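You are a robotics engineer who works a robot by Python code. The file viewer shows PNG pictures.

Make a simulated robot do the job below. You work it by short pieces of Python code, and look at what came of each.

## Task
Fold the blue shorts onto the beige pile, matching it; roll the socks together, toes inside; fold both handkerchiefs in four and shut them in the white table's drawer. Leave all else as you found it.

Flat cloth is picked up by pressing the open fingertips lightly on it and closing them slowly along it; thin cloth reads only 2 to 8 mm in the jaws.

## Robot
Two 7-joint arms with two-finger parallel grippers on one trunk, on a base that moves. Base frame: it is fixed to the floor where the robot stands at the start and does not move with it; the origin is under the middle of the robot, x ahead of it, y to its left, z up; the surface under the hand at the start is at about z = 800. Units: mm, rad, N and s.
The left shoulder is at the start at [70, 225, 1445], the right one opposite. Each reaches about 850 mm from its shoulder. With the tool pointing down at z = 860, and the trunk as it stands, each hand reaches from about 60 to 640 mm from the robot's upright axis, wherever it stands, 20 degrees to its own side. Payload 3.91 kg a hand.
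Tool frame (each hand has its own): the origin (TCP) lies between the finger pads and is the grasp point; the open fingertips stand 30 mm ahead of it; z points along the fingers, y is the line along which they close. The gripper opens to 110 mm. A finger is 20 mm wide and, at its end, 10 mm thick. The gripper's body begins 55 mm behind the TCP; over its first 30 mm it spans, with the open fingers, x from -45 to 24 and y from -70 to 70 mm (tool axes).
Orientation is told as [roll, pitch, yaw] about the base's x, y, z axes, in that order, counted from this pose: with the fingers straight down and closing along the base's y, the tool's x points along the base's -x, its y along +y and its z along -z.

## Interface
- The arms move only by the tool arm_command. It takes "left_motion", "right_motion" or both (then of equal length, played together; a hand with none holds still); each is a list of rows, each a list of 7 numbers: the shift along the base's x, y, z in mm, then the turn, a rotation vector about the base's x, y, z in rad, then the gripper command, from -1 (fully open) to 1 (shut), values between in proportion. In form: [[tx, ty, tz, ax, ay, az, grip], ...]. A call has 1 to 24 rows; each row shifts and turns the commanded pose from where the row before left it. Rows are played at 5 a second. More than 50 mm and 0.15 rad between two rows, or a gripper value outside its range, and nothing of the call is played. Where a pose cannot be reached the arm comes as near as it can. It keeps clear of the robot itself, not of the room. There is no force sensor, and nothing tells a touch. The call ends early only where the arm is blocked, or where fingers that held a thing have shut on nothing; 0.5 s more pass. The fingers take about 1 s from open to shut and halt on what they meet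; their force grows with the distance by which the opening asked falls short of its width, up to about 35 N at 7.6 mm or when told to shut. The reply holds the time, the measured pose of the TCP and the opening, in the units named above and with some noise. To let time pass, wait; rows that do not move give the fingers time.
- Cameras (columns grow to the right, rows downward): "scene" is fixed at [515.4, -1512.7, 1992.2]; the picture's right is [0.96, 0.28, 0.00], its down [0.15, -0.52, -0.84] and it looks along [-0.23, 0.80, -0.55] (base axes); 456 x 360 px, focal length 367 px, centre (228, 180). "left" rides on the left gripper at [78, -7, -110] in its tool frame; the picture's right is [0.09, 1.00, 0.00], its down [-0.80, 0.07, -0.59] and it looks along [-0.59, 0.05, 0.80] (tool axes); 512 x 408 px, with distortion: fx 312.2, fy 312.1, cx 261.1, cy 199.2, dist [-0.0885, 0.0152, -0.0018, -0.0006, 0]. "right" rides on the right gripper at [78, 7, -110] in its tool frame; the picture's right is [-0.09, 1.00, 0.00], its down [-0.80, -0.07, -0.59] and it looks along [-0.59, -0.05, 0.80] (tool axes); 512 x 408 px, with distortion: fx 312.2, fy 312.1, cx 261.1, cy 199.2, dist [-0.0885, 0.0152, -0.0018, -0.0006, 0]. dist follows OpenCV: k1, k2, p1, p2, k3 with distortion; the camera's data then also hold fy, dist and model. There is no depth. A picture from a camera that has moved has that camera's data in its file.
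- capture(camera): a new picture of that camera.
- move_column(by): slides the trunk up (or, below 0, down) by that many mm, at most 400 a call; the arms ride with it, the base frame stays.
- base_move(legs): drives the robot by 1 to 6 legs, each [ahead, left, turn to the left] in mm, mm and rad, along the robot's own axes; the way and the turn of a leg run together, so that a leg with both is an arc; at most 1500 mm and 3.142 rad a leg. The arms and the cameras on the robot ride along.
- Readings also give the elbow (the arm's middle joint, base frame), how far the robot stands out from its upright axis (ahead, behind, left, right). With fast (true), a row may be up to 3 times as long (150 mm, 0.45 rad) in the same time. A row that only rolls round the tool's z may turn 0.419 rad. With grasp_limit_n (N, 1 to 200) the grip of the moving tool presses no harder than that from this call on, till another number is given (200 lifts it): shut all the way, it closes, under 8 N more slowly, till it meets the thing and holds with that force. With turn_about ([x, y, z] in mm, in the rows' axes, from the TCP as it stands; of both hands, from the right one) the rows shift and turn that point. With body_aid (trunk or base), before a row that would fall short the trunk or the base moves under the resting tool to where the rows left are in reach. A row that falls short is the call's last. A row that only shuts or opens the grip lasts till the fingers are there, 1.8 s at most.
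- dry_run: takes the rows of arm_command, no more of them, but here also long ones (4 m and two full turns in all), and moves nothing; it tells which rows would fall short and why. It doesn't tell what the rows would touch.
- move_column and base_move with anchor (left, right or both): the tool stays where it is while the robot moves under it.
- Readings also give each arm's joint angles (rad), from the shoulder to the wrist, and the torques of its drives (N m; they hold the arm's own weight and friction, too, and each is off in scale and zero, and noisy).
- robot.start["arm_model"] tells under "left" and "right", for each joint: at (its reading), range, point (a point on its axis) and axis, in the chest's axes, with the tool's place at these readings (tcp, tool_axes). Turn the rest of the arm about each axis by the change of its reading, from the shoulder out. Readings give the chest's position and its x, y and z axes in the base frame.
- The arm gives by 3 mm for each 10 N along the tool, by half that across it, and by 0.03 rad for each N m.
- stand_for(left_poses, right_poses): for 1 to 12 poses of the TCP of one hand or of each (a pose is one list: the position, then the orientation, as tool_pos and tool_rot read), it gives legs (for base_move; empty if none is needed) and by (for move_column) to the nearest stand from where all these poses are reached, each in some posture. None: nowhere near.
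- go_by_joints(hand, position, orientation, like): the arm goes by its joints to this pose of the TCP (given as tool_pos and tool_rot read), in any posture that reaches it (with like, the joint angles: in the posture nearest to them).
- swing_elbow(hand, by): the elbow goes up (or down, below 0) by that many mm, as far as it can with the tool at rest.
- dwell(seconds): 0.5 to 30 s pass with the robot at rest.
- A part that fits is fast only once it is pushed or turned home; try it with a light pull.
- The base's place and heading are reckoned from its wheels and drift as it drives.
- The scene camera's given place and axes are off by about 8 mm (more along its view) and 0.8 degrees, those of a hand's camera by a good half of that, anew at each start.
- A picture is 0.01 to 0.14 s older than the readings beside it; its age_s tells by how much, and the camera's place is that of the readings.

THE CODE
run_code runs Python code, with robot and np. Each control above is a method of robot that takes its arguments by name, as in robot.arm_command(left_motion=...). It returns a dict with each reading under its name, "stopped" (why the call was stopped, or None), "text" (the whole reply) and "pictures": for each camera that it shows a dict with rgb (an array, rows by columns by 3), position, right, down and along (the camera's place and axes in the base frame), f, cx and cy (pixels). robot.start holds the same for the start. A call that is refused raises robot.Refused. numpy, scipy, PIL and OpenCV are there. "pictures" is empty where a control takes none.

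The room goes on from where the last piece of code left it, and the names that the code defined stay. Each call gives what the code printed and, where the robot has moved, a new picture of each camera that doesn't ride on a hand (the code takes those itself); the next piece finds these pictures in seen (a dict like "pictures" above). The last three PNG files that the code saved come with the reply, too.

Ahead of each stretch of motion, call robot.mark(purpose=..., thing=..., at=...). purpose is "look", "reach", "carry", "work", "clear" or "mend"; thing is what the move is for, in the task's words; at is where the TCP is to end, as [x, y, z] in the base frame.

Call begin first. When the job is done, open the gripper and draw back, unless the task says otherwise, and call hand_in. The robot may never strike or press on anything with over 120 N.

Request:
begin()

```text
The code runs in /workdir/runs/start0.
time_s: 0.0
left_tool_pos: [516.9, 331.8, 986.9]
left_tool_rot: [-0.002, 0.002, 0.0]
left_finger_gap: 110.0
left_joint angles: [0.262, 0.049, 0.293, 1.412, -0.269, -1.677, -0.028]
left_joint torques: [11.9, 2.82, -0.12, 7.86, 0.0, -0.05, 0.01]
left_elbow: [166.0, 245.0, 1161.0]
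right_tool_pos: [371.7, -52.6, 1040.3]
right_tool_rot: [0.0, 0.0, -0.003]
right_finger_gap: 110.0
right_joint angles: [-0.075, 0.044, -0.522, 1.958, 0.003, -1.868, 0.524]
right_joint torques: [7.45, -3.26, -0.56, 7.27, -0.03, 0.01, 0.0]
right_elbow: [65.0, -228.0, 1144.0]
trunk travel left (down, up): [-940.0, 0.0]
robot x, y, heading: [-3.3, 0.0, -0.0]
stands out: [560.0, 260.0, 400.0, 300.0]
chest position: [4.4, 1.2, 1444.8]
chest axes: [[1.0, 0.0, -0.0031], [0.0, 1.0, -0.0008], [0.0031, 0.0008, 1.0]]
at 0 s; pictures: scene
```

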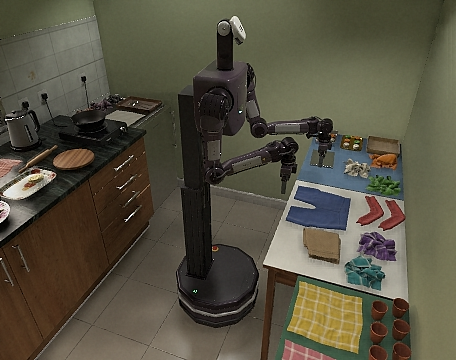

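```python
from PIL import Image
import json
print(robot.start.keys())
print(json.dumps(robot.start['arm_model'],default=lambda a:np.array(a).tolist()))
def save(p,name,s=2):
    im=Image.fromarray(p['rgb']); im.resize((im.width*s,im.height*s),Image.LANCZOS).save(name)
P={}
for c in ['scene','left','right']:
    r=robot.capture(camera=c); P[c]=r['pictures'][c]
    print({k:v for k,v in P[c].items() if k!='rgb'})
im=Image.fromarray(P['scene']['rgb']).crop((240,110,456,360)).resize((216*5,250*5),Image.LANCZOS);im.save('s.png')
save(P['left'],'l.png');save(P['right'],'r.png')
```

```text
dict_keys(['stopped', 'text', 'time_s', 'left_tool_pos', 'left_tool_rot', 'left_finger_gap', 'left_joint angles', 'left_joint torques', 'left_elbow', 'right_tool_pos', 'right_tool_rot', 'right_finger_gap', 'right_joint angles', 'right_joint torques', 'right_elbow', 'trunk travel left (down, up)', 'robot x, y, heading', 'stands out', 'chest position', 'chest axes', 'pictures', 'arm_model'])
{"left": {"at": [0.26162, 0.04887, 0.29356, 1.41127, -0.26843, -1.67813, -0.02845], "range": [[-1.15192, 2.96706], [-0.40143, 2.56563], [-2.56563, 2.56563], [0.03491, 2.51327], [-1.46608, 1.46608], [-2.00713, 2.00713], [-3.00197, 3.00197]], "point": [[65.6, 153.8, 0.5], [65.6, 223.8, 0.6], [89.1, 228.3, -86.2], [162.4, 244.5, -283.3], [435.4, 328.0, -272.5], [509.9, 330.2, -264.1], [510.1, 330.2, -319.1]], "axis": [[0.0, -1.0, -0.0008], [0.9652, -0.0002, 0.2617], [-0.2614, -0.0496, 0.964], [0.2915, -0.9561, 0.0299], [-0.1118, -0.0031, 0.9937], [0.0291, -0.9996, 0.0002], [-0.0048, 0.0, 1.0]], "slides": [false, false, false, false, false, false, false], "tcp": [510.8, 330.2, -454.1], "tool_axes": [[-1.0, -0.0007, -0.0048], [-0.0007, 1.0, 0.0], [0.0048, 0.0, -1.0]]}, "right": {"at": [-0.07487, 0.04433, -0.52133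, 1.95739, 0.00314, -1.86768, 0.5236], "range": [[-1.15192, 2.96706], [-0.40143, 2.56563], [-2.56563, 2.56563], [0.03491, 2.51327], [-1.46608, 1.46608], [-2.00713, 2.00713], [-3.00197, 3.00197]], "point": [[65.6, -156.2, 0.3], [65.6, -226.2, 0.2], [59.1, -230.1, -89.5], [61.3, -229.3, -300.4], [302.1, -90.3, -234.5], [364.2, -54.7, -212.2], [364.5, -54.6, -267.2]], "axis": [[0.0, -1.0, -0.0008], [-0.9974, -0.0001, 0.0717], [-0.0716, -0.0436, -0.9965], [0.4995, -0.8663, 0.002], [0.2592, 0.1473, -0.9545], [0.497, -0.8678, 0.0011], [0.0056, 0.002, -1.0]], "slides": [false, false, false, false, false, false, false], "tcp": [365.3, -54.4, -402.2], "tool_axes": [[-1.0, 0.0034, -0.0056], [0.0034, 1.0, 0.002], [0.0056, 0.002, -1.0]]}}
{'position': array([  515.4, -1512.7,  1992.2]), 'right': array([0.9599, 0.2804, 0.    ]), 'down': array([ 0.1534, -0.5249, -0.8372]), 'along': array([-0.2348,  0.8036, -0.5469]), 'f': 366.8, 'cx': 228.0, 'cy': 180.0, 'age_s': 0.104}
{'position': array([ 439.3,  325.5, 1097.2]), 'right': array([-8.700e-02,  9.963e-01, -9.000e-04]), 'down': array([0.8022, 0.0705, 0.5929]), 'along': array([ 0.5907,  0.0509, -0.8053]), 'f': 312.2, 'cx': 261.1, 'cy': 199.2, 'fy': 312.1, 'dist': array([-0.0885,  0.0152, -0.0018, -0.0006,  0.    ]), 'model': 'radial', 'age_s': 0.043}
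{'position': array([ 293.5,  -45.8, 1149.5]), 'right': array([9.300e-02, 9.956e-01, 7.000e-04]), 'down': array([ 0.8013, -0.0753,  0.5935]), 'along': array([ 0.591 , -0.0547, -0.8048]), 'f': 312.2, 'cx': 261.1, 'cy': 199.2, 'fy': 312.1, 'dist': array([-0.0885,  0.0152, -0.0018, -0.0006,  0.    ]), 'model': 'radial', 'age_s': 0.053}
at 0 s; pictures: s.png, l.png, r.png
```

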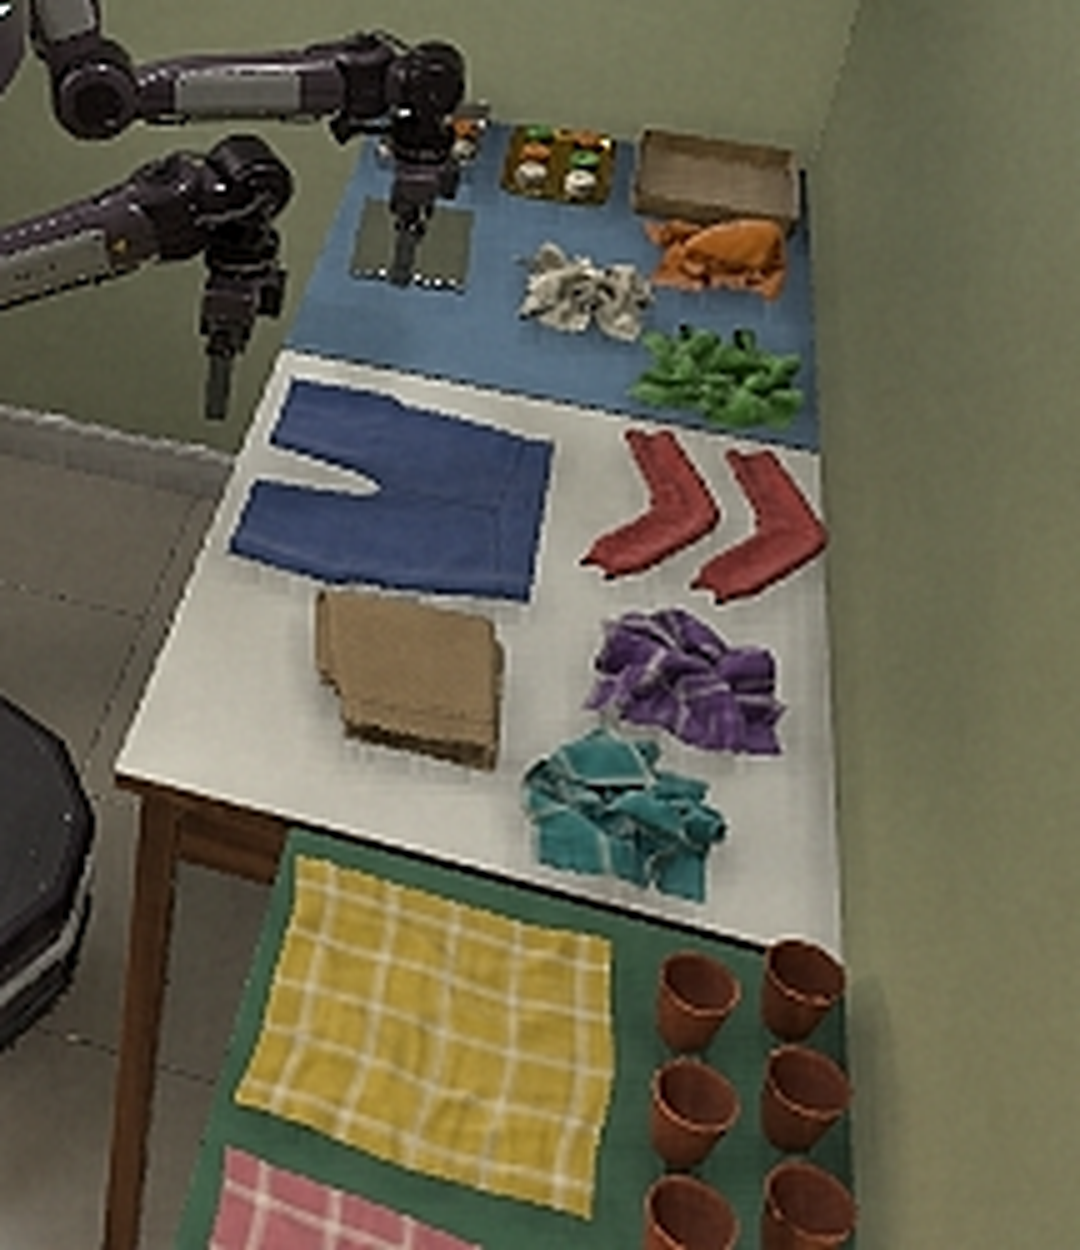

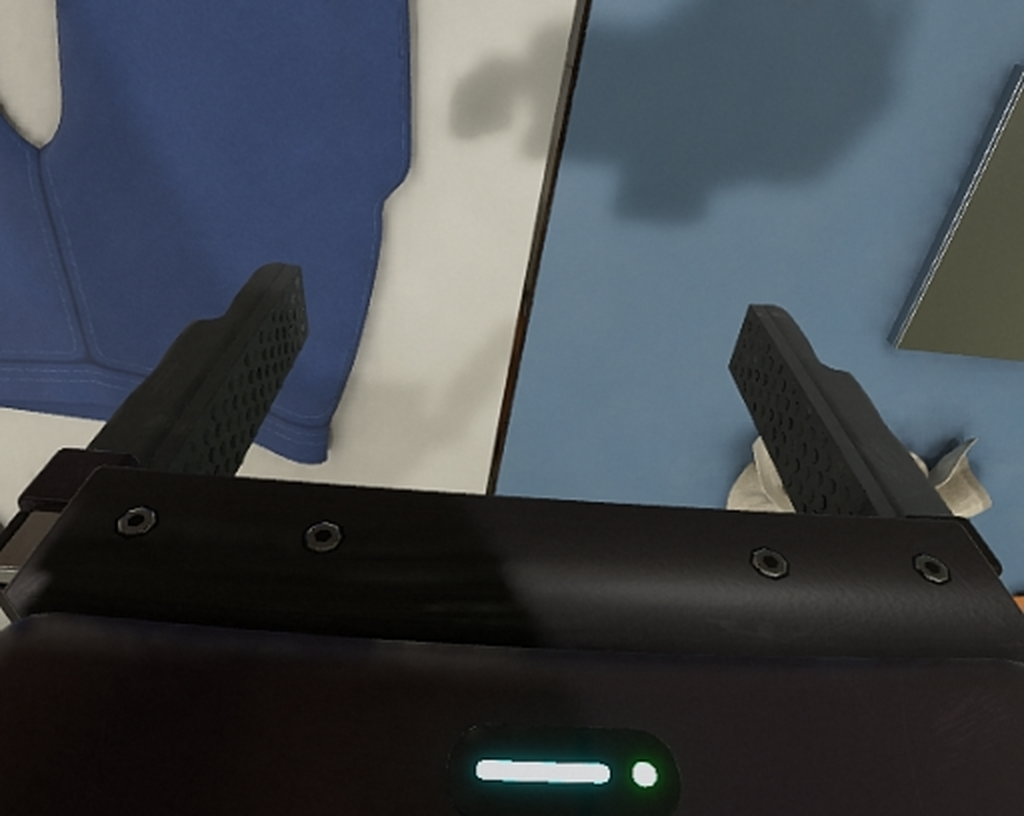

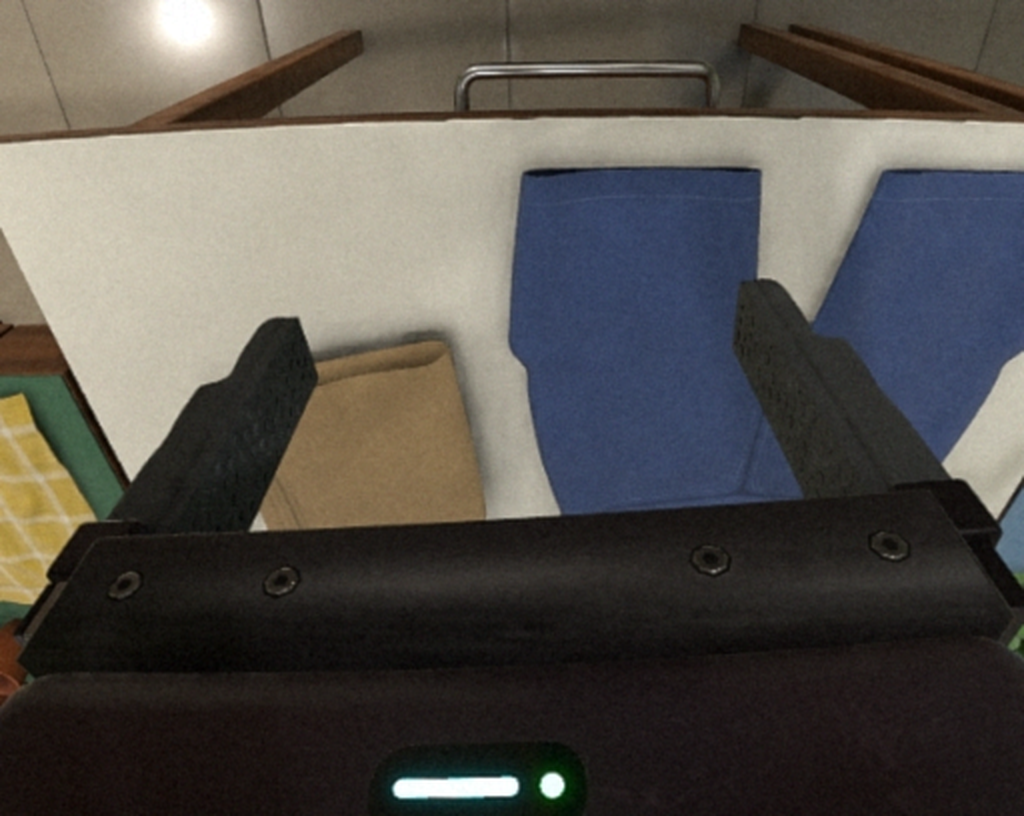

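```python
import cv2
from scipy.spatial.transform import Rotation as Rot
def proj(p,X):
    X=np.asarray(X,float); d=X-p['position']
    x=d@p['right'];y=d@p['down'];z=d@p['along']
    x=x/z;y=y/z
    bad=(z<=0)
    if 'dist' in p:
        k1,k2,p1,p2,k3=p['dist'];r2=x*x+y*y
        bad=bad|(r2>1.6)
        g=1+k1*r2+k2*r2*r2
        x,y=x*g+2*p1*x*y+p2*(r2+2*x*x),y*g+p1*(r2+2*y*y)+2*p2*x*y
    u=p['f']*x+p['cx'];v=p.get('fy',p['f'])*y+p['cy']
    return np.stack([np.where(bad,-999,u),np.where(bad,-999,v)],-1)
def ray(p,u,v):
    x=(u-p['cx'])/p['f'];y=(v-p['cy'])/p.get('fy',p['f'])
    if 'dist' in p:
        K=np.array([[p['f'],0,p['cx']],[0,p['fy'],p['cy']],[0,0,1]])
        x,y=cv2.undistortPointsIter(np.array([[[u,v]]],float),K,np.array(p['dist']),None,None,(3,50,1e-9))[0,0]
    d=x*p['right']+y*p['down']+p['along'];return d/np.linalg.norm(d)
def hit(p,u,v,z=800):
    d=ray(p,u,v);return p['position']+d*(z-p['position'][2])/d[2]
def tri(*obs):
    A=np.zeros((3,3));b=np.zeros(3)
    for p,u,v in obs:
        d=ray(p,u,v);M=np.eye(3)-np.outer(d,d);A+=M;b+=M@p['position']
    X=np.linalg.solve(A,b)
    return X,[np.round(proj(p,X)-[u,v],1) for p,u,v in obs]
def ortho(p,name,xr=(250,1050),yr=(-650,400),z=800,s=1.2,grid=50,ret=False):
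    # picture up = +x, left = +y
    H=int((xr[1]-xr[0])*s);W=int((yr[1]-yr[0])*s)
    jj,ii=np.meshgrid(np.arange(W),np.arange(H))
    X=np.stack([xr[1]-ii/s,yr[1]-jj/s,np.full(ii.shape,z)],-1)
    uv=proj(p,X).astype(np.float32)
    im=cv2.remap(p['rgb'],uv[...,0],uv[...,1],cv2.INTER_CUBIC)
    if ret: return im
    ov=im.copy()
    for x in range(int(np.ceil(xr[0]/grid)*grid),xr[1],grid):
        i=int((xr[1]-x)*s);cv2.line(ov,(0,i),(W,i),(255,255,0),1)
    for y in range(int(np.ceil(yr[0]/grid)*grid),yr[1],grid):
        j=int((yr[1]-y)*s);cv2.line(ov,(j,0),(j,H),(255,255,0),1)
    im=cv2.addWeighted(im,.72,ov,.28,0)
    for x in range(int(np.ceil(xr[0]/grid)*grid),xr[1],grid):
        i=int((xr[1]-x)*s);cv2.putText(im,str(x),(2,i-2),0,.45,(255,0,0),1,cv2.LINE_AA)
    for y in range(int(np.ceil(yr[0]/grid)*grid),yr[1],grid):
        j=int((yr[1]-y)*s);cv2.putText(im,str(y),(j-15,12),0,.42,(255,0,0),1,cv2.LINE_AA)
    Image.fromarray(im).save(name)
def scene(n=8):
    ps=[robot.capture(camera='scene')['pictures']['scene'] for _ in range(n)]
    p=dict(ps[-1]);p['rgb']=np.mean([q['rgb'] for q in ps],0).round().astype(np.uint8);return p
def cap(h,n=1):
    ps=[robot.capture(camera=h)['pictures'][h] for _ in range(n)]
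    p=dict(ps[-1]);p['rgb']=np.mean([q['rgb'] for q in ps],0).round().astype(np.uint8);return p
S0=scene();L0=cap('left',3);R0=cap('right',3)
ortho(S0,'s.png',xr=(200,1100),yr=(-1000,500),s=1)
ortho(L0,'l.png');ortho(R0,'r.png')
```

```text
at 0 s; pictures: s.png, l.png, r.png
```

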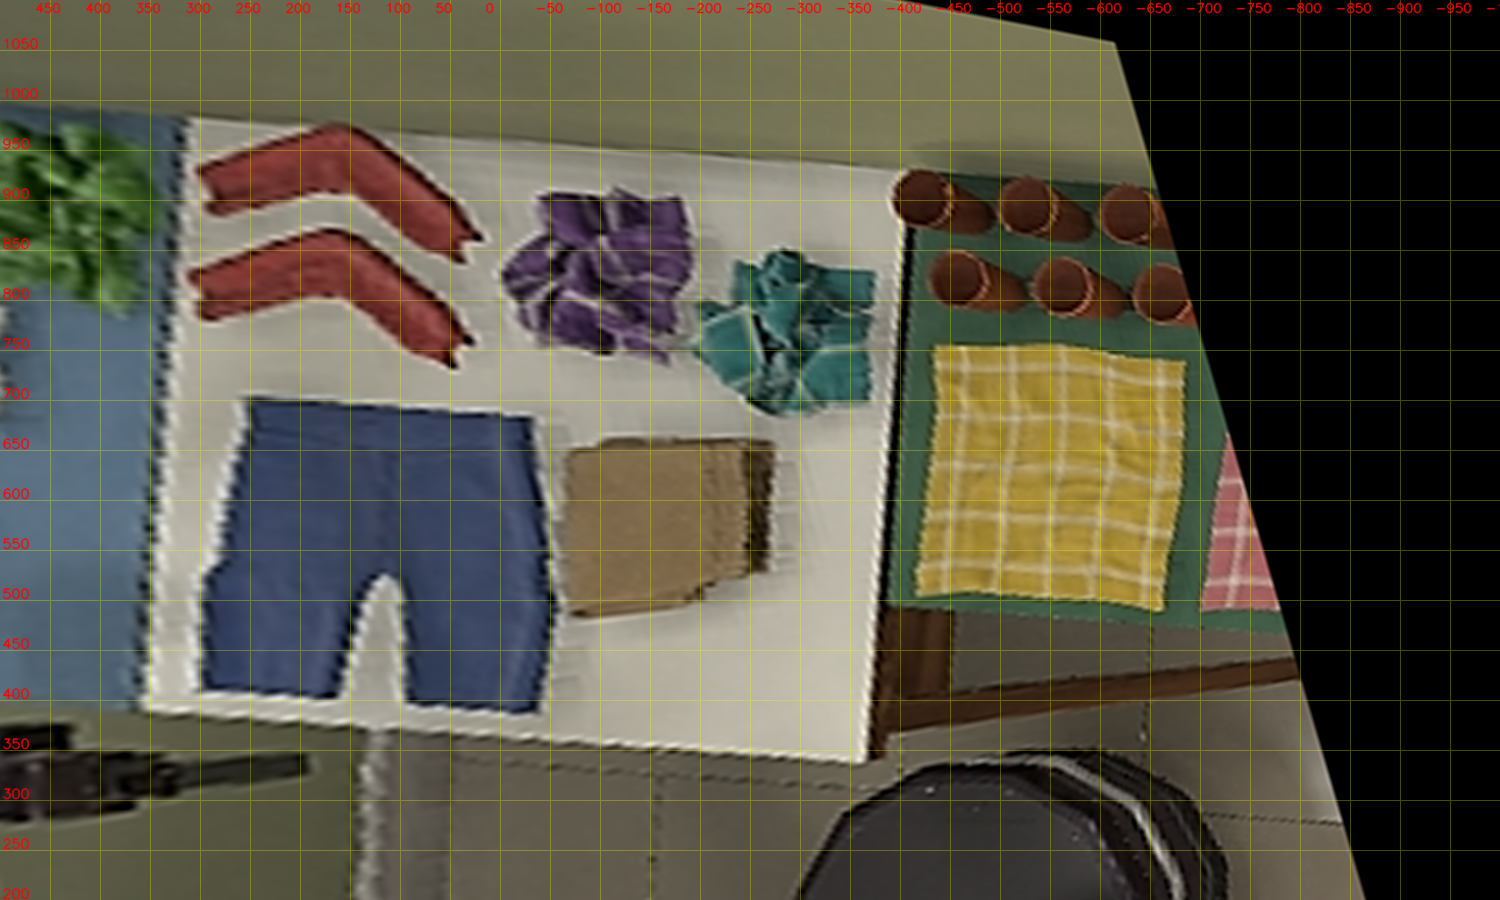

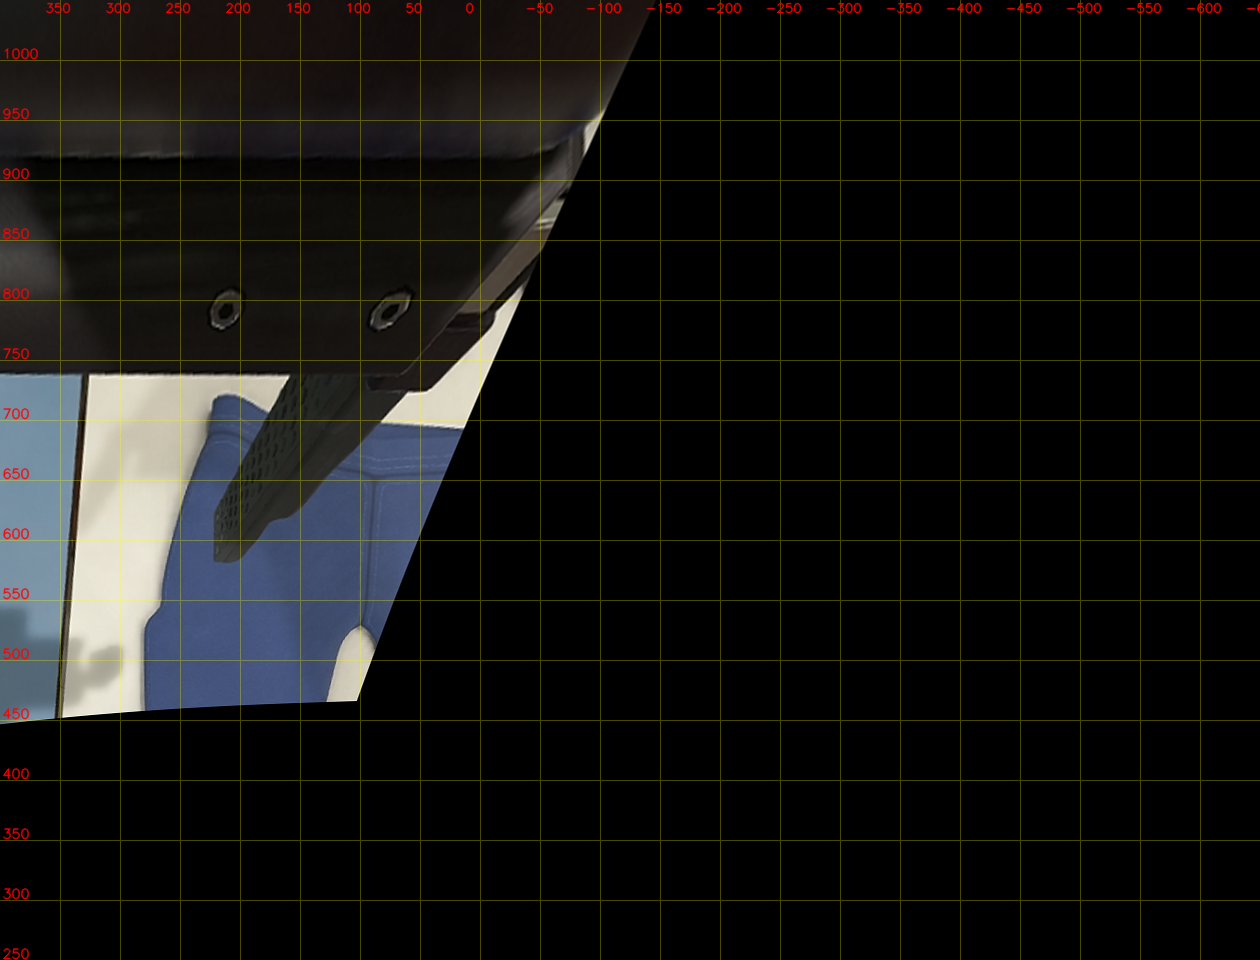

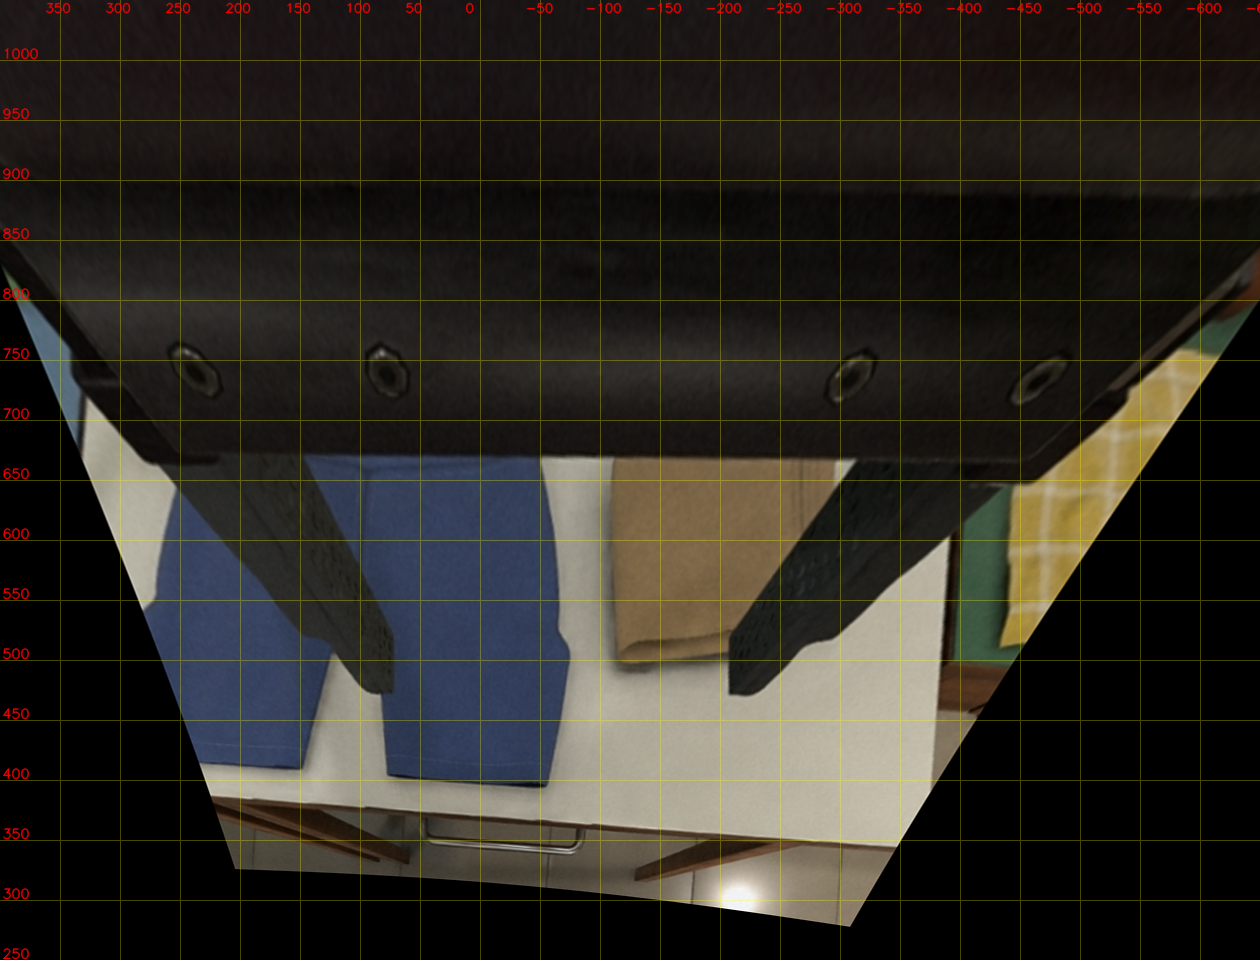

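```python
def crop(p,box,name,s=6):
    im=Image.fromarray(p['rgb']).crop(box);im.resize((im.width*s,im.height*s),Image.LANCZOS).save(name)
S0=scene(20)
save(S0,'s.png',3)
crop(S0,(280,175,420,300),'a.png',9)
crop(R0,(100,140,300,280),'b.png',6)
```

```text
at 0 s; pictures: s.png, a.png, b.png
```

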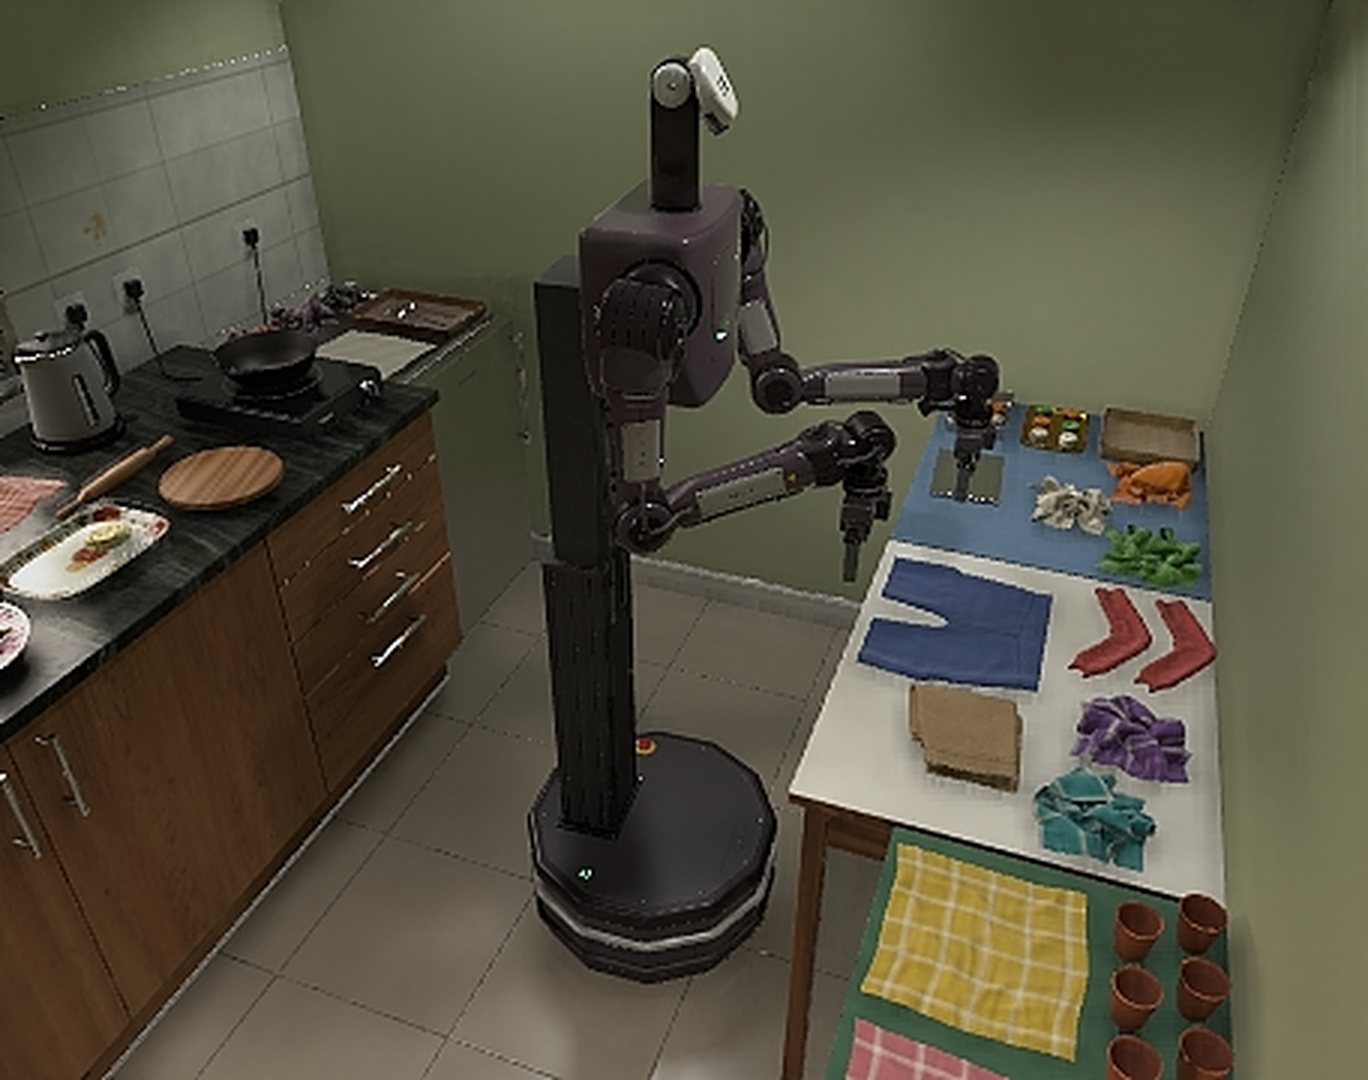

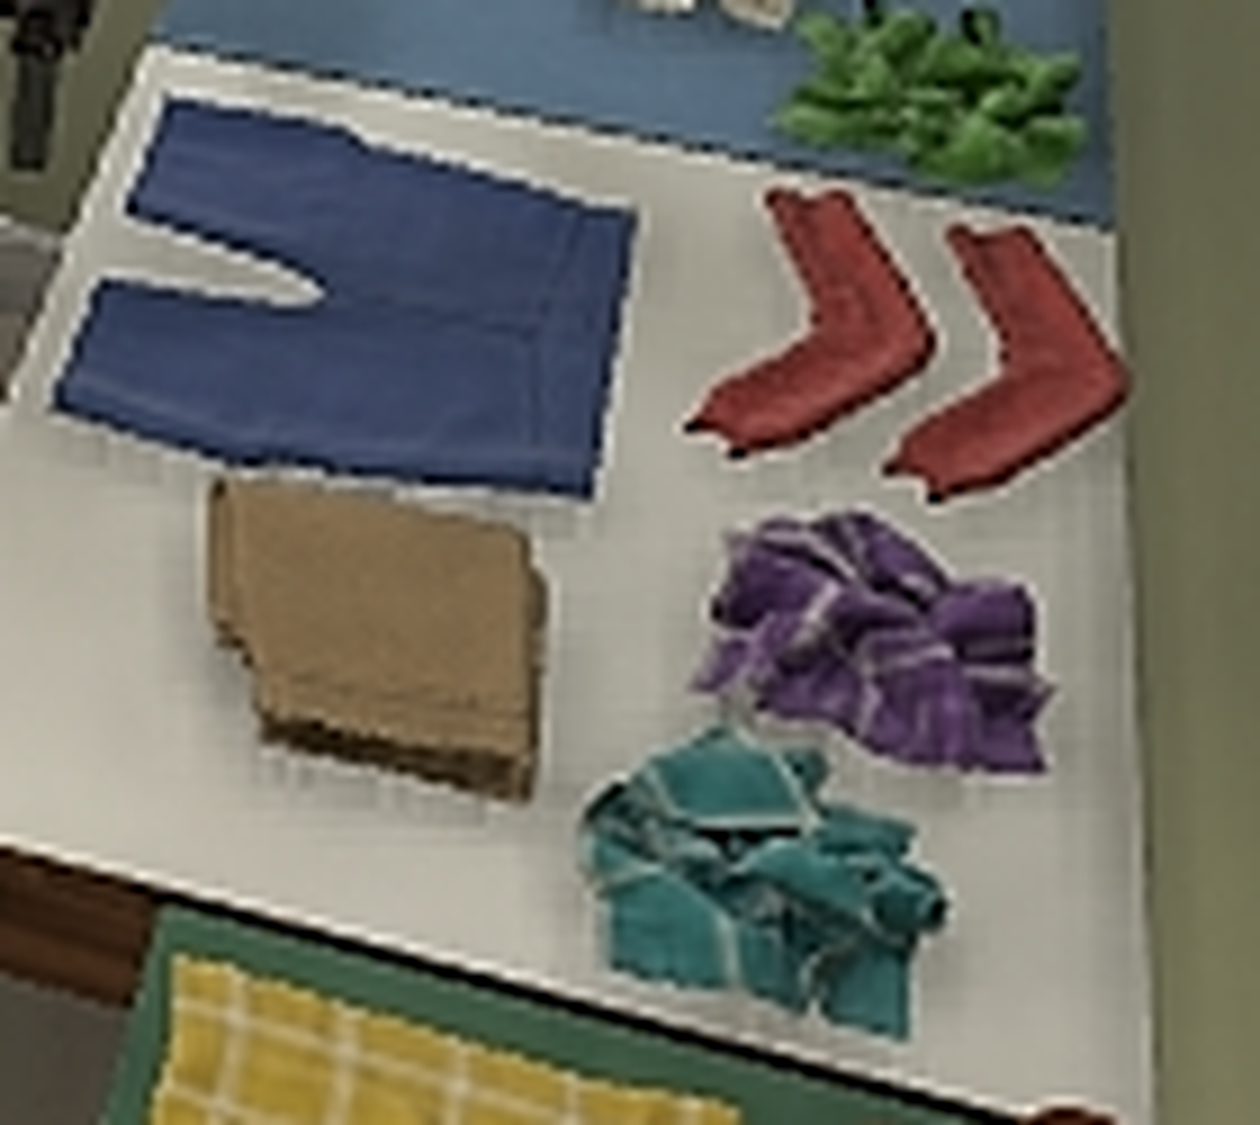

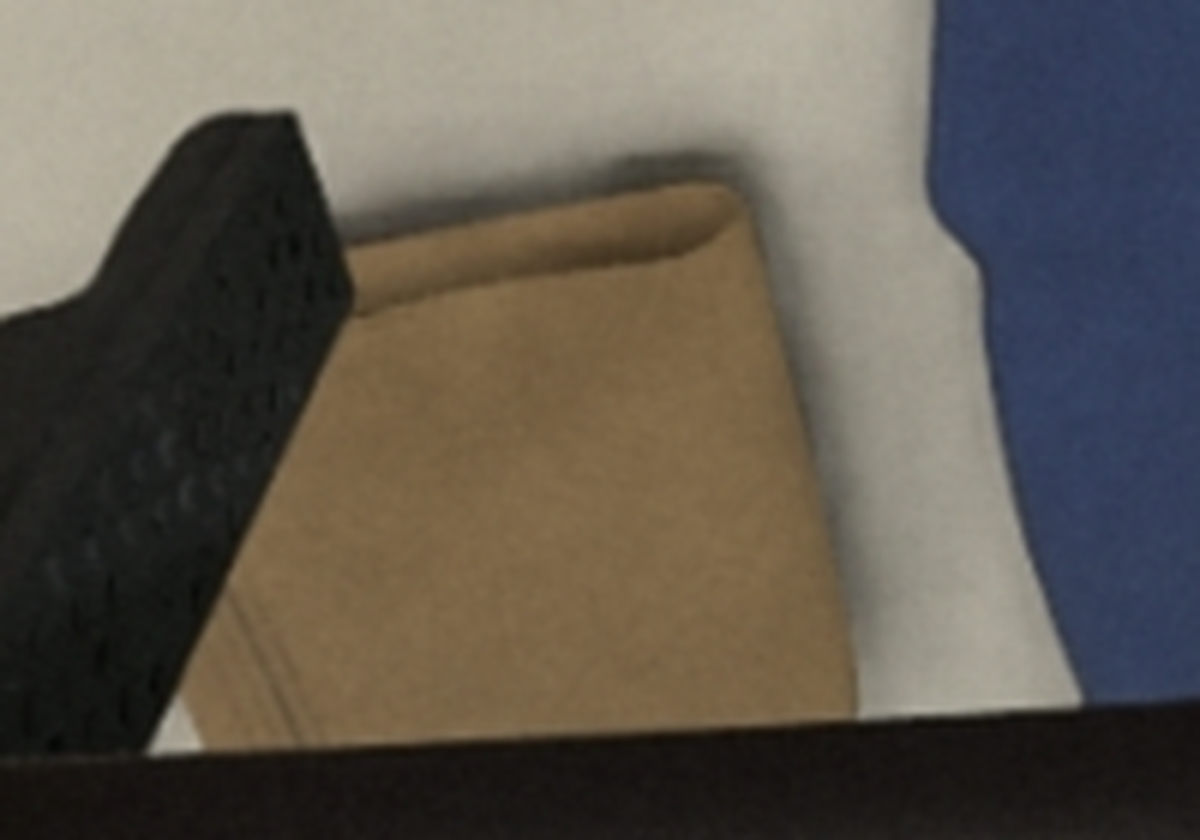

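```python
import time
np.set_printoptions(precision=2,suppress=True,linewidth=160)
AM=robot.start['arm_model']
R0T=np.diag([-1.,1,-1])
def RR(rpy): return Rot.from_euler('xyz',rpy).as_matrix()@R0T
def rpy(R): return Rot.from_matrix(R@R0T).as_euler('xyz')
def Rz(d): return Rot.from_euler('z',d,degrees=True).as_matrix()
def ori(yaw,tilt=0,toward=0):
    # yaw deg; the gripper's body leans by tilt deg toward the azimuth 'toward'
    a=np.radians(toward);ax=np.array([-np.sin(a),np.cos(a),0])
    return Rot.from_rotvec(ax*np.radians(tilt)).as_matrix()@Rz(yaw)@R0T
def fk(h,q):
    m=AM[h];R=np.eye(3);t=np.zeros(3);pts=[];axs=[]
    for i in range(7):
        p=np.array(m['point'][i]);a=np.array(m['axis'][i]);a=a/np.linalg.norm(a)
        pts.append(R@p+t);axs.append(R@a)
        Ri=Rot.from_rotvec(a*(q[i]-m['at'][i])).as_matrix()
        t=R@(p-Ri@p)+t;R=R@Ri
    return R@np.array(m['tcp'])+t,R@np.array(m['tool_axes']).T,np.array(pts),np.array(axs)
def jac(h,q):
    p,R,pts,axs=fk(h,q);return np.vstack([np.cross(axs,p-pts).T,axs.T])
def ik(h,p,R,q0,it=80):
    q=np.array(q0,float);rg=np.array(AM[h]['range']);lo=rg[:,0]+.04;hi=rg[:,1]-.04
    for k in range(it):
        pp,Rr,pts,axs=fk(h,q)
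        e=np.r_[(p-pp)/300,Rot.from_matrix(R@Rr.T).as_rotvec()]
        if np.linalg.norm(e)<1e-3:break
        J=np.vstack([np.cross(axs,pp-pts).T/300,axs.T])
        for _ in range(3):
            dq=J.T@np.linalg.solve(J@J.T+2e-3*np.eye(6),e)
            b=((q<=lo)&(dq<0))|((q>=hi)&(dq>0))
            if not b.any():break
            J[:,b]=0
        dq*=min(1,.3/np.abs(dq).max());q=np.clip(q+dq,lo,hi)
    return q,np.linalg.norm(e[:3])*300,np.degrees(np.linalg.norm(e[3:]))
def segd(a,b,c,d):
    s=np.linspace(0,1,15)[:,None];A=a+(b-a)*s;B=c+(d-c)*s
    return np.linalg.norm(A[:,None]-B[None],axis=-1).min()
def armd(ql,qr):
    o=[]
    for h,q in(('left',ql),('right',qr)):
        p,R,pts,_=fk(h,q);o.append([pts[1],pts[3],pts[4],pts[5],p+R[:,2]*-60])
    return min(segd(o[0][i],o[0][i+1],o[1][j],o[1][j+1]) for i in range(4) for j in range(4))
def sim(stand,seq,q0=None,pr=True):
    bx,by,hd,cz=stand;C=np.array([bx,by,cz])+Rz(hd)@[7.7,1.2,0];Rc=Rz(hd)
    q=dict(q0 or {h:AM[h]['at'] for h in AM});out=[]
    for st in seq:
        s=''
        for h,(p,R) in st.items():
            p1=Rc.T@(np.array(p)-C);R1=Rc.T@R
            pa,Ra,_,_=fk(h,q[h]);rv=Rot.from_matrix(R1@Ra.T).as_rotvec()
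            for u in np.linspace(.1,1,10):
                q[h],ep,er=ik(h,pa+(p1-pa)*u,Rot.from_rotvec(rv*u).as_matrix()@Ra,q[h],30 if u<1 else 100)
            el=Rc@fk(h,q[h])[2][3]+C
            s+=f'{h[0]} {q[h]} e={ep:.0f},{er:.0f} el={el.round()} | '
        if pr:print(s,'d=%.0f'%armd(q['left'],q['right']))
    return q
seq=[dict(left=((670,-25,832),ori(-4)),right=((412,-45,832),ori(-4))),
     dict(left=((680,100,950),ori(-4,15,86)),right=((422,105,975),ori(-4,15,86))),
     dict(left=((688,215,850),ori(-4,30,86)),right=((432,260,850),ori(-4,30,86))),
     dict(left=((685,160,835),ori(-94)),right=((425,205,835),ori(-94)))]
for stand in [(130,170,-20,1445),(130,170,-20,1345),(130,200,-30,1345),(140,200,-10,1345)]:
    print(stand);sim(stand,seq)
seq2=[{'left':s['right'],'right':s['left']} for s in seq[:3]]
for stand in [(170,80,0,1345),(170,50,15,1345)]:
    print(stand);sim(stand,seq2)
```

```text
(130, 170, -20, 1445)
l [ 0.82 -0.32 -0.29  0.07 -0.   -0.92  0.7 ] e=34,2 el=[ 448.  187. 1267.] | r [-0.19  0.13 -0.43  1.49 -0.13 -1.27  0.29] e=0,0 el=[  77.  -82. 1148.] |  d=214
l [ 0.85  0.46 -1.13  1.08 -1.13 -0.37  2.17] e=0,0 el=[ 517.  393. 1270.] | r [ 0.18  0.12 -1.18  1.68  0.16 -1.85  0.72] e=0,0 el=[ 174. -103. 1151.] |  d=240
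l [ 0.66  0.59 -1.11  0.8  -0.85  0.12  1.74] e=0,0 el=[ 484.  442. 1246.] | r [ 0.27 -0.36 -1.42  0.82 -0.2  -1.61  1.29] e=46,5 el=[ 238.   24. 1183.] |  d=233
l [ 1.    0.2  -1.87  0.6  -0.89 -0.01  0.76] e=0,0 el=[ 523.  311. 1280.] | r [-0.01 -0.22 -1.01  1.07  0.39 -1.23  1.94] e=0,0 el=[ 158.    9. 1156.] |  d=245
(130, 170, -20, 1345)
l [ 0.62 -0.28 -0.32  0.67  0.11 -1.34  0.59] e=0,0 el=[ 418.  211. 1124.] | r [-0.28  0.12 -0.38  1.84 -0.12 -1.54  0.24] e=0,0 el=[  54.  -71. 1052.] |  d=192
l [ 0.28 -0.25  0.08  1.54 -0.03 -1.74  0.3 ] e=0,0 el=[ 345.  255. 1071.] | r [ 0.18  0.17 -1.14  1.93  0.15 -1.97  0.69] e=29,5 el=[ 169. -120. 1053.] |  d=103
l [ 0.35 -0.35  0.78  1.37 -0.2  -1.61 -0.18] e=0,0 el=[ 350.  234. 1081.] | r [ 0.29 -0.36 -1.41  1.05 -0.03 -1.87  1.11] e=23,3 el=[ 241.   23. 1084.] |  d=39
l [ 0.3   0.03 -0.04  1.21 -0.65 -1.5  -0.62] e=0,0 el=[ 382.  327. 1066.] | r [ 0.04 -0.13 -1.18  1.42  0.65 -1.55  1.82] e=0,0 el=[ 160.  -20. 1051.] |  d=103
(130, 200, -30, 1345)
l [ 0.54 -0.18 -0.24  0.83  0.15 -1.4   0.6 ] e=0,0 el=[ 423.  224. 1103.] | r [-0.15  0.07 -0.44  1.72 -0.19 -1.56  0.18] e=0,0 el=[  53.  -30. 1046.] |  d=195
l [ 0.22 -0.21  0.19  1.64  0.01 -1.75  0.29] e=0,0 el=[ 349.  264. 1063.] | r [ 0.23  0.1  -1.18  1.86  0.14 -1.97  0.57] e=23,4 el=[ 142.  -81. 1055.] |  d=105
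l [ 0.33 -0.36  0.85  1.49  0.29 -1.62 -0.59] e=0,0 el=[ 353.  226. 1080.] | r [ 0.28 -0.36 -1.49  1.08 -0.11 -1.84  1.09] e=25,4 el=[ 211.   38. 1083.] |  d=39
l [ 0.16  0.02  0.07  1.38 -0.2  -1.55 -0.99] e=0,0 el=[ 369.  329. 1053.] | r [ 0.04 -0.15 -1.21  1.39  0.55 -1.55  1.78] e=0,0 el=[ 131.   14. 1052.] |  d=89
(140, 200, -10, 1345)
l [ 0.89 -0.36 -0.6   0.27 -0.71 -1.09  1.44] e=49,5 el=[ 454.  255. 1185.] | r [-0.47  0.06 -0.09  1.97 -0.1  -1.5   0.1 ] e=0,0 el=[  55.  -29. 1069.] |  d=250
l [ 0.61 -0.26  0.05  1.   -1.43 -1.55  1.63] e=0,0 el=[ 419.  302. 1120.] | r [ 0.02  0.38 -0.97  2.14  0.16 -1.97  0.73] e=31,4 el=[ 175. -132. 1061.] |  d=169
l [ 0.45  0.04  0.13  0.95 -1.29 -1.05  1.22] e=0,0 el=[ 400.  396. 1085.] | r [ 0.28 -0.24 -1.3   1.16  0.   -1.95  1.14] e=0,0 el=[ 273.   39. 1072.] |  d=71
l [ 0.74  0.03 -0.67  0.73 -1.14 -1.07  0.13] e=0,0 el=[ 463.  368. 1136.] | r [-0.03  0.06 -1.07  1.63  0.69 -1.57  1.85] e=0,0 el=[ 174.  -33. 1045.] |  d=184
(170, 80, 0, 1345)
l [ 0.01 -0.03 -1.13  1.53  0.05 -1.56  1.01] e=0,0 el=[ 255.  279. 1046.] | r [ 0.21 -0.06 -0.27  1.31 -0.02 -1.53  0.36] e=0,0 el=[ 325. -123. 1057.] |  d=57
l [-0.53  0.02 -0.54  2.33 -0.02 -1.75  0.43] e=0,0 el=[ 107.  302. 1078.] | r [ 0.54 -0.17 -0.71  1.19  0.1  -1.89  0.65] e=0,0 el=[ 407.  -80. 1102.] |  d=155
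l [-0.38 -0.36  0.2   1.94  1.11 -1.83 -1.49] e=0,0 el=[ 157.  203. 1076.] | r [ 0.65 -0.36 -0.87  0.69 -0.27 -1.66  1.16] e=65,8 el=[ 420.  -24. 1134.] |  d=209
(170, 50, 15, 1345)
l [ 0.02 -0.07 -1.22  1.48 -0.04 -1.55  0.93] e=0,0 el=[ 208.  251. 1048.] | r [ 0.03 -0.   -0.07  1.52  0.04 -1.56  0.36] e=0,0 el=[ 329. -138. 1046.] |  d=64
l [-0.44 -0.09 -0.57  2.22 -0.16 -1.84  0.32] e=0,0 el=[  84.  222. 1069.] | r [ 0.41 -0.02 -0.51  1.41 -0.   -1.97  0.79] e=1,0 el=[ 427.  -99. 1078.] |  d=170
l [-0.3  -0.36  0.11  1.85  0.65 -1.82 -1.16] e=0,0 el=[ 148.  170. 1070.] | r [ 0.77 -0.36 -0.69  0.45 -0.   -1.65  1.01] e=27,3 el=[ 465.   18. 1158.] |  d=224
at 0 s; pictures: none, as the robot has not moved
```

```python
import itertools
def ev(stand,seq,q0=None,n=4):
    bx,by,hd,cz=stand;C=np.array([bx,by,cz])+Rz(hd)@[7.7,1.2,0];Rc=Rz(hd)
    q=dict(q0 or {h:AM[h]['at'] for h in AM});E=0;D=1e9;M=9
    for st in seq:
        for h,(p,R) in st.items():
            p1=Rc.T@(np.array(p)-C);R1=Rc.T@R
            pa,Ra,_,_=fk(h,q[h]);rv=Rot.from_matrix(R1@Ra.T).as_rotvec()
            for u in np.linspace(1/n,1,n):
                q[h],ep,er=ik(h,pa+(p1-pa)*u,Rot.from_rotvec(rv*u).as_matrix()@Ra,q[h],8 if u<1 else 25)
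            E=max(E,ep+5*er);rg=np.array(AM[h]['range']);M=min(M,(q[h]-rg[:,0]).min(),(rg[:,1]-q[h]).min())
        D=min(D,armd(q['left'],q['right']))
    return round(E),round(D),round(M,2)
LoR=[dict(right=((690,215,832),ori(-4)),left=((432,262,832),ori(-4))),
     dict(right=((680,100,935),ori(-4,12,-94)),left=((422,105,960),ori(-4,12,-94))),
     dict(right=((670,-35,850),ori(-4,25,-94)),left=((412,-50,850),ori(-4,25,-94)))]
RoL=[dict(right=((670,-25,832),ori(-4)),left=((412,-45,832),ori(-4))),
     dict(right=((680,100,935),ori(-4,12,86)),left=((422,105,960),ori(-4,12,86))),
     dict(right=((688,215,850),ori(-4,25,86)),left=((432,260,850),ori(-4,25,86)))]
t=time.time()
for nm,sq in(('LoR',LoR),('RoL',RoL)):
    res=[]
    for st in itertools.product([170,230],[-70,0,70],[15,30,45],[1445,1385]):
        res.append((ev(st,sq),st))
    res.sort(key=lambda r:(r[0][0]>3,-r[0][1]*min(1,r[0][2]/.1)))
    print(nm,time.time()-t)
    for r in res[:8]:print(r)
```

```text
LoR 0.7617061138153076
((0, 95, np.float64(0.06)), (170, -70, 45, 1445))
((0, 103, np.float64(0.05)), (230, -70, 45, 1445))
((0, 99, np.float64(0.05)), (230, 0, 45, 1445))
((0, 65, np.float64(0.06)), (230, -70, 45, 1385))
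((0, 97, np.float64(0.04)), (230, 0, 30, 1445))
((0, 51, np.float64(0.06)), (170, 0, 30, 1385))
((0, 50, np.float64(0.06)), (230, 70, 15, 1385))
((0, 65, np.float64(0.04)), (230, -70, 30, 1385))
RoL 1.5763883590698242
((0, 112, np.float64(0.14)), (230, 0, 45, 1445))
((0, 124, np.float64(0.08)), (230, -70, 45, 1385))
((0, 99, np.float64(0.11)), (230, 70, 45, 1445))
((0, 98, np.float64(0.11)), (230, 70, 30, 1445))
((1, 97, np.float64(0.09)), (170, 0, 45, 1445))
((0, 82, np.float64(0.06)), (230, 0, 45, 1385))
((0, 61, np.float64(0.08)), (230, 70, 45, 1385))
((0, 102, np.float64(0.04)), (230, 0, 30, 1385))
at 0 s; pictures: none, as the robot has not moved
```

```python
def ikn(h,p,R,q0,it=40):
    q=np.array(q0,float);rg=np.array(AM[h]['range']);lo=rg[:,0]+.02;hi=rg[:,1]-.02
    for k in range(it):
        pp,Rr,pts,axs=fk(h,q)
        e=np.r_[(p-pp)/300,Rot.from_matrix(R@Rr.T).as_rotvec()]
        J=np.vstack([np.cross(axs,pp-pts).T/300,axs.T])
        g=np.exp(-(q-lo)/.15)-np.exp(-(hi-q)/.15);g[1]+=.3*(.25-q[1]);g[4]-=.1*q[4]
        for _ in range(3):
            Ji=J.T@np.linalg.inv(J@J.T+1e-3*np.eye(6))
            n=np.linalg.svd(J)[2][-1]
            dq=Ji@e+(n*(n@g)*.2 if k<it-5 else 0)
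            b=((q<=lo)&(dq<0))|((q>=hi)&(dq>0))
            if not b.any():break
            J[:,b]=0
        dq*=min(1,.3/(np.abs(dq).max()+1e-9));q=np.clip(q+dq,lo,hi)
    return q,np.linalg.norm(e[:3])*300,np.degrees(np.linalg.norm(e[3:]))
ik=lambda h,p,R,q0,it=40: ikn(h,p,R,q0,min(it+6,40))
for nm,sq in(('LoR',LoR),('RoL',RoL)):
    res=[]
    for st in itertools.product([170,230],[-70,0,70],[15,30,45],[1445,1385]):
        res.append((ev(st,sq),st))
    res.sort(key=lambda r:(r[0][0]>3,-r[0][1]*min(1,r[0][2]/.2)))
    print(nm)
    for r in res[:6]:print(r)
sim((210,-40,30,1445),LoR);
sim((210,-40,30,1445),RoL);
E=[dict(right=((675,25,835),ori(-94))),dict(right=((560,25,1050),ori(-94))),dict(right=((580,-150,1160),ori(-140))),dict(right=((585,-290,1150),ori(-184))),dict(right=((585,-110,1010),ori(-184))),dict(right=((585,-265,890),ori(-184,25,-90)))]
E2=[dict(right=((675,25,835),ori(86))),dict(right=((560,25,1050),ori(86))),dict(right=((580,-150,1160),ori(40))),dict(right=((585,-290,1150),ori(-4))),dict(right=((585,-110,1010),ori(-4))),dict(right=((585,-265,890),ori(-4,25,-90)))]
E3=[dict(right=((685,160,835),ori(-94))),dict(right=((560,150,1050),ori(-94))),dict(right=((580,-100,1160),ori(-50))),dict(right=((585,-290,1150),ori(-4))),dict(right=((585,-110,1010),ori(-4))),dict(right=((585,-265,890),ori(-4,25,-90)))]
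for e in (E2,E3):
    print();sim((210,-40,30,1445),e)
```

```text
LoR
((0, 177, np.float64(0.26)), (230, -70, 45, 1445))
((0, 164, np.float64(0.17)), (230, -70, 45, 1385))
((0, 133, np.float64(0.14)), (230, 0, 30, 1445))
((0, 116, np.float64(0.16)), (230, -70, 30, 1385))
((0, 127, np.float64(0.1)), (170, -70, 45, 1445))
((0, 96, np.float64(0.11)), (230, 0, 30, 1385))
RoL
((0, 127, np.float64(0.13)), (230, 0, 45, 1445))
((0, 129, np.float64(0.11)), (230, -70, 45, 1385))
((0, 105, np.float64(0.12)), (230, 70, 30, 1445))
((0, 108, np.float64(0.11)), (230, 70, 45, 1445))
((0, 105, np.float64(0.1)), (230, 0, 30, 1385))
((0, 88, np.float64(0.11)), (230, 0, 45, 1385))
r [ 0.81 -0.31 -0.28  0.05 -0.   -0.9   1.01] e=4,0 el=[ 528.   -5. 1264.] | l [-0.23  0.12 -0.28  1.52 -0.18 -1.26 -0.12] e=0,0 el=[ 103.  195. 1151.] |  d=247
r [ 0.05 -0.08 -0.03  1.49 -0.56 -1.39  1.18] e=0,0 el=[ 405. -160. 1148.] | l [ 0.03  0.37 -1.15  1.92  0.02 -1.7   0.55] e=0,0 el=[ 130.  280. 1160.] |  d=183
r [-0.16  0.31  0.02  1.4  -0.9  -0.69  1.45] e=0,0 el=[ 411. -290. 1160.] | l [ 0.2  -0.16 -1.68  1.09  0.01 -1.61  1.03] e=0,0 el=[ 243.  161. 1158.] |  d=182
r [-0.09  0.05 -0.04  1.36 -0.17 -1.28  0.8 ] e=0,0 el=[ 389. -213. 1145.] | l [-0.03  0.04 -1.27  1.32  0.04 -1.28  0.64] e=0,0 el=[ 163.  185. 1145.] |  d=152
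r [ 0.26  0.01 -0.43  1.28  0.01 -1.69  0.99] e=0,0 el=[ 466. -146. 1160.] | l [-0.45  0.   -0.5   1.97 -0.   -1.59 -0.13] e=0,0 el=[  65.  127. 1168.] |  d=206
r [ 0.82 -0.38 -0.56  0.05  0.   -1.34  1.17] e=62,2 el=[ 510.   14. 1272.] | l [-0.11 -0.32  0.32  1.42 -0.06 -1.57 -0.85] e=0,0 el=[ 195.  111. 1158.] |  d=236

r [ 0.04  0.08 -0.17  1.26 -0.28 -1.27 -0.53] e=0,0 el=[ 423. -199. 1147.] |  d=450
r [-0.25  0.16 -0.42  2.16  0.13 -1.87 -0.65] e=0,0 el=[ 358. -260. 1152.] |  d=397
r [-0.46 -0.14  0.26  2.49 -0.01 -1.99 -0.45] e=47,2 el=[ 269. -224. 1169.] |  d=447
r [-0.37 -0.3   0.82  2.49  0.14 -1.99 -0.4 ] e=28,5 el=[ 270. -178. 1169.] |  d=425
r [-0.55  0.08 -0.05  2.23  0.4  -1.69  0.28] e=0,0 el=[ 278. -288. 1180.] |  d=450
r [ 0.09 -0.34  1.2   1.65  1.05 -1.72 -1.66] e=0,0 el=[ 375. -110. 1158.] |  d=392

r [ 0.4  -0.13 -0.33  0.76 -0.04 -1.18  2.56] e=0,0 el=[ 478.  -92. 1180.] |  d=397
r [ 0.12  0.03 -0.7   1.81  0.32 -1.89  2.56] e=0,0 el=[ 428. -170. 1149.] |  d=312
r [-0.46 -0.12  0.1   2.49 -0.15 -1.99  1.38] e=40,3 el=[ 270. -224. 1169.] |  d=447
r [-0.29 -0.36  0.9   2.49  0.01 -1.99 -0.37] e=30,3 el=[ 281. -153. 1167.] |  d=404
r [-0.55  0.08 -0.05  2.23  0.4  -1.69  0.28] e=0,0 el=[ 278. -288. 1180.] |  d=450
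r [ 0.09 -0.34  1.2   1.65  1.05 -1.72 -1.66] e=0,0 el=[ 375. -110. 1158.] |  d=392
at 0 s; pictures: none, as the robot has not moved
```

```python
for uv in [(179,16),(180,26),(371,13),(370,24),(397,13)]:print(uv,hit(R0,*uv,0))
RoL2=[dict(left=((670,-25,832),ori(-4)),right=((412,-45,832),ori(-4))),
     dict(left=((680,100,935),ori(-4,10,86)),right=((422,105,960),ori(-4,10,86))),
     dict(left=((688,215,850),ori(-4,20,86)),right=((432,260,850),ori(-4,20,86))),
     dict(left=((685,160,835),ori(-94)),right=((425,205,835),ori(-94)))]
res=[]
for st in itertools.product([130,160,190,230],[70,120,170,220,270],[-15,-30,-45],[1445,1385,1325]):
    if np.hypot(st[0]-435,st[1]-310)>295: res.append((ev(st,RoL2),st))
res.sort(key=lambda r:(r[0][0]>3,-r[0][1]*min(1,r[0][2]/.2)))
for r in res[:8]:print(r)
sim(res[0][1],RoL2);
```

```text
(179, 16) [ 372.09 -321.75    0.  ]
(180, 26) [ 402.04 -325.24    0.  ]
(371, 13) [418.84 304.55   0.  ]
(370, 24) [451.97 303.96   0.  ]
(397, 13) [423.99 391.39   0.  ]
((0, 47, np.float64(0.05)), (160, 170, -15, 1385))
((0, 45, np.float64(0.03)), (130, 220, -30, 1385))
((111, 126, np.float64(0.07)), (130, 220, -15, 1445))
((28, 54, np.float64(0.12)), (130, 270, -30, 1385))
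((43, 210, np.float64(0.02)), (160, 170, -15, 1445))
((21, 208, np.float64(0.02)), (130, 170, -15, 1385))
((104, 65, np.float64(0.06)), (130, 220, -15, 1385))
((171, 162, np.float64(0.02)), (130, 270, -15, 1445))
l [ 0.75 -0.36 -0.46  0.31 -0.17 -1.12  0.91] e=0,0 el=[ 457.  207. 1195.] | r [-0.42  0.15 -0.31  1.83 -0.04 -1.39  0.2 ] e=0,0 el=[  63.  -78. 1106.] |  d=224
l [ 0.23 -0.2  -0.08  1.41 -0.27 -1.61  0.59] e=0,0 el=[ 359.  285. 1105.] | r [ 0.01  0.21 -1.03  1.97  0.02 -1.92  0.82] e=0,0 el=[ 175. -116. 1089.] |  d=117
l [ 0.21 -0.15  0.41  1.24 -0.78 -1.39  0.59] e=0,0 el=[ 358.  312. 1099.] | r [ 0.21 -0.3  -1.34  1.05  0.01 -1.71  1.12] e=0,0 el=[ 263.   20. 1112.] |  d=48
l [ 0.29  0.02 -0.23  1.12 -0.46 -1.39 -0.71] e=0,0 el=[ 391.  341. 1104.] | r [-0.02  0.01 -1.09  1.47  0.11 -1.46  2.36] e=0,0 el=[ 180.  -52. 1085.] |  d=121
at 0 s; pictures: none, as the robot has not moved
```

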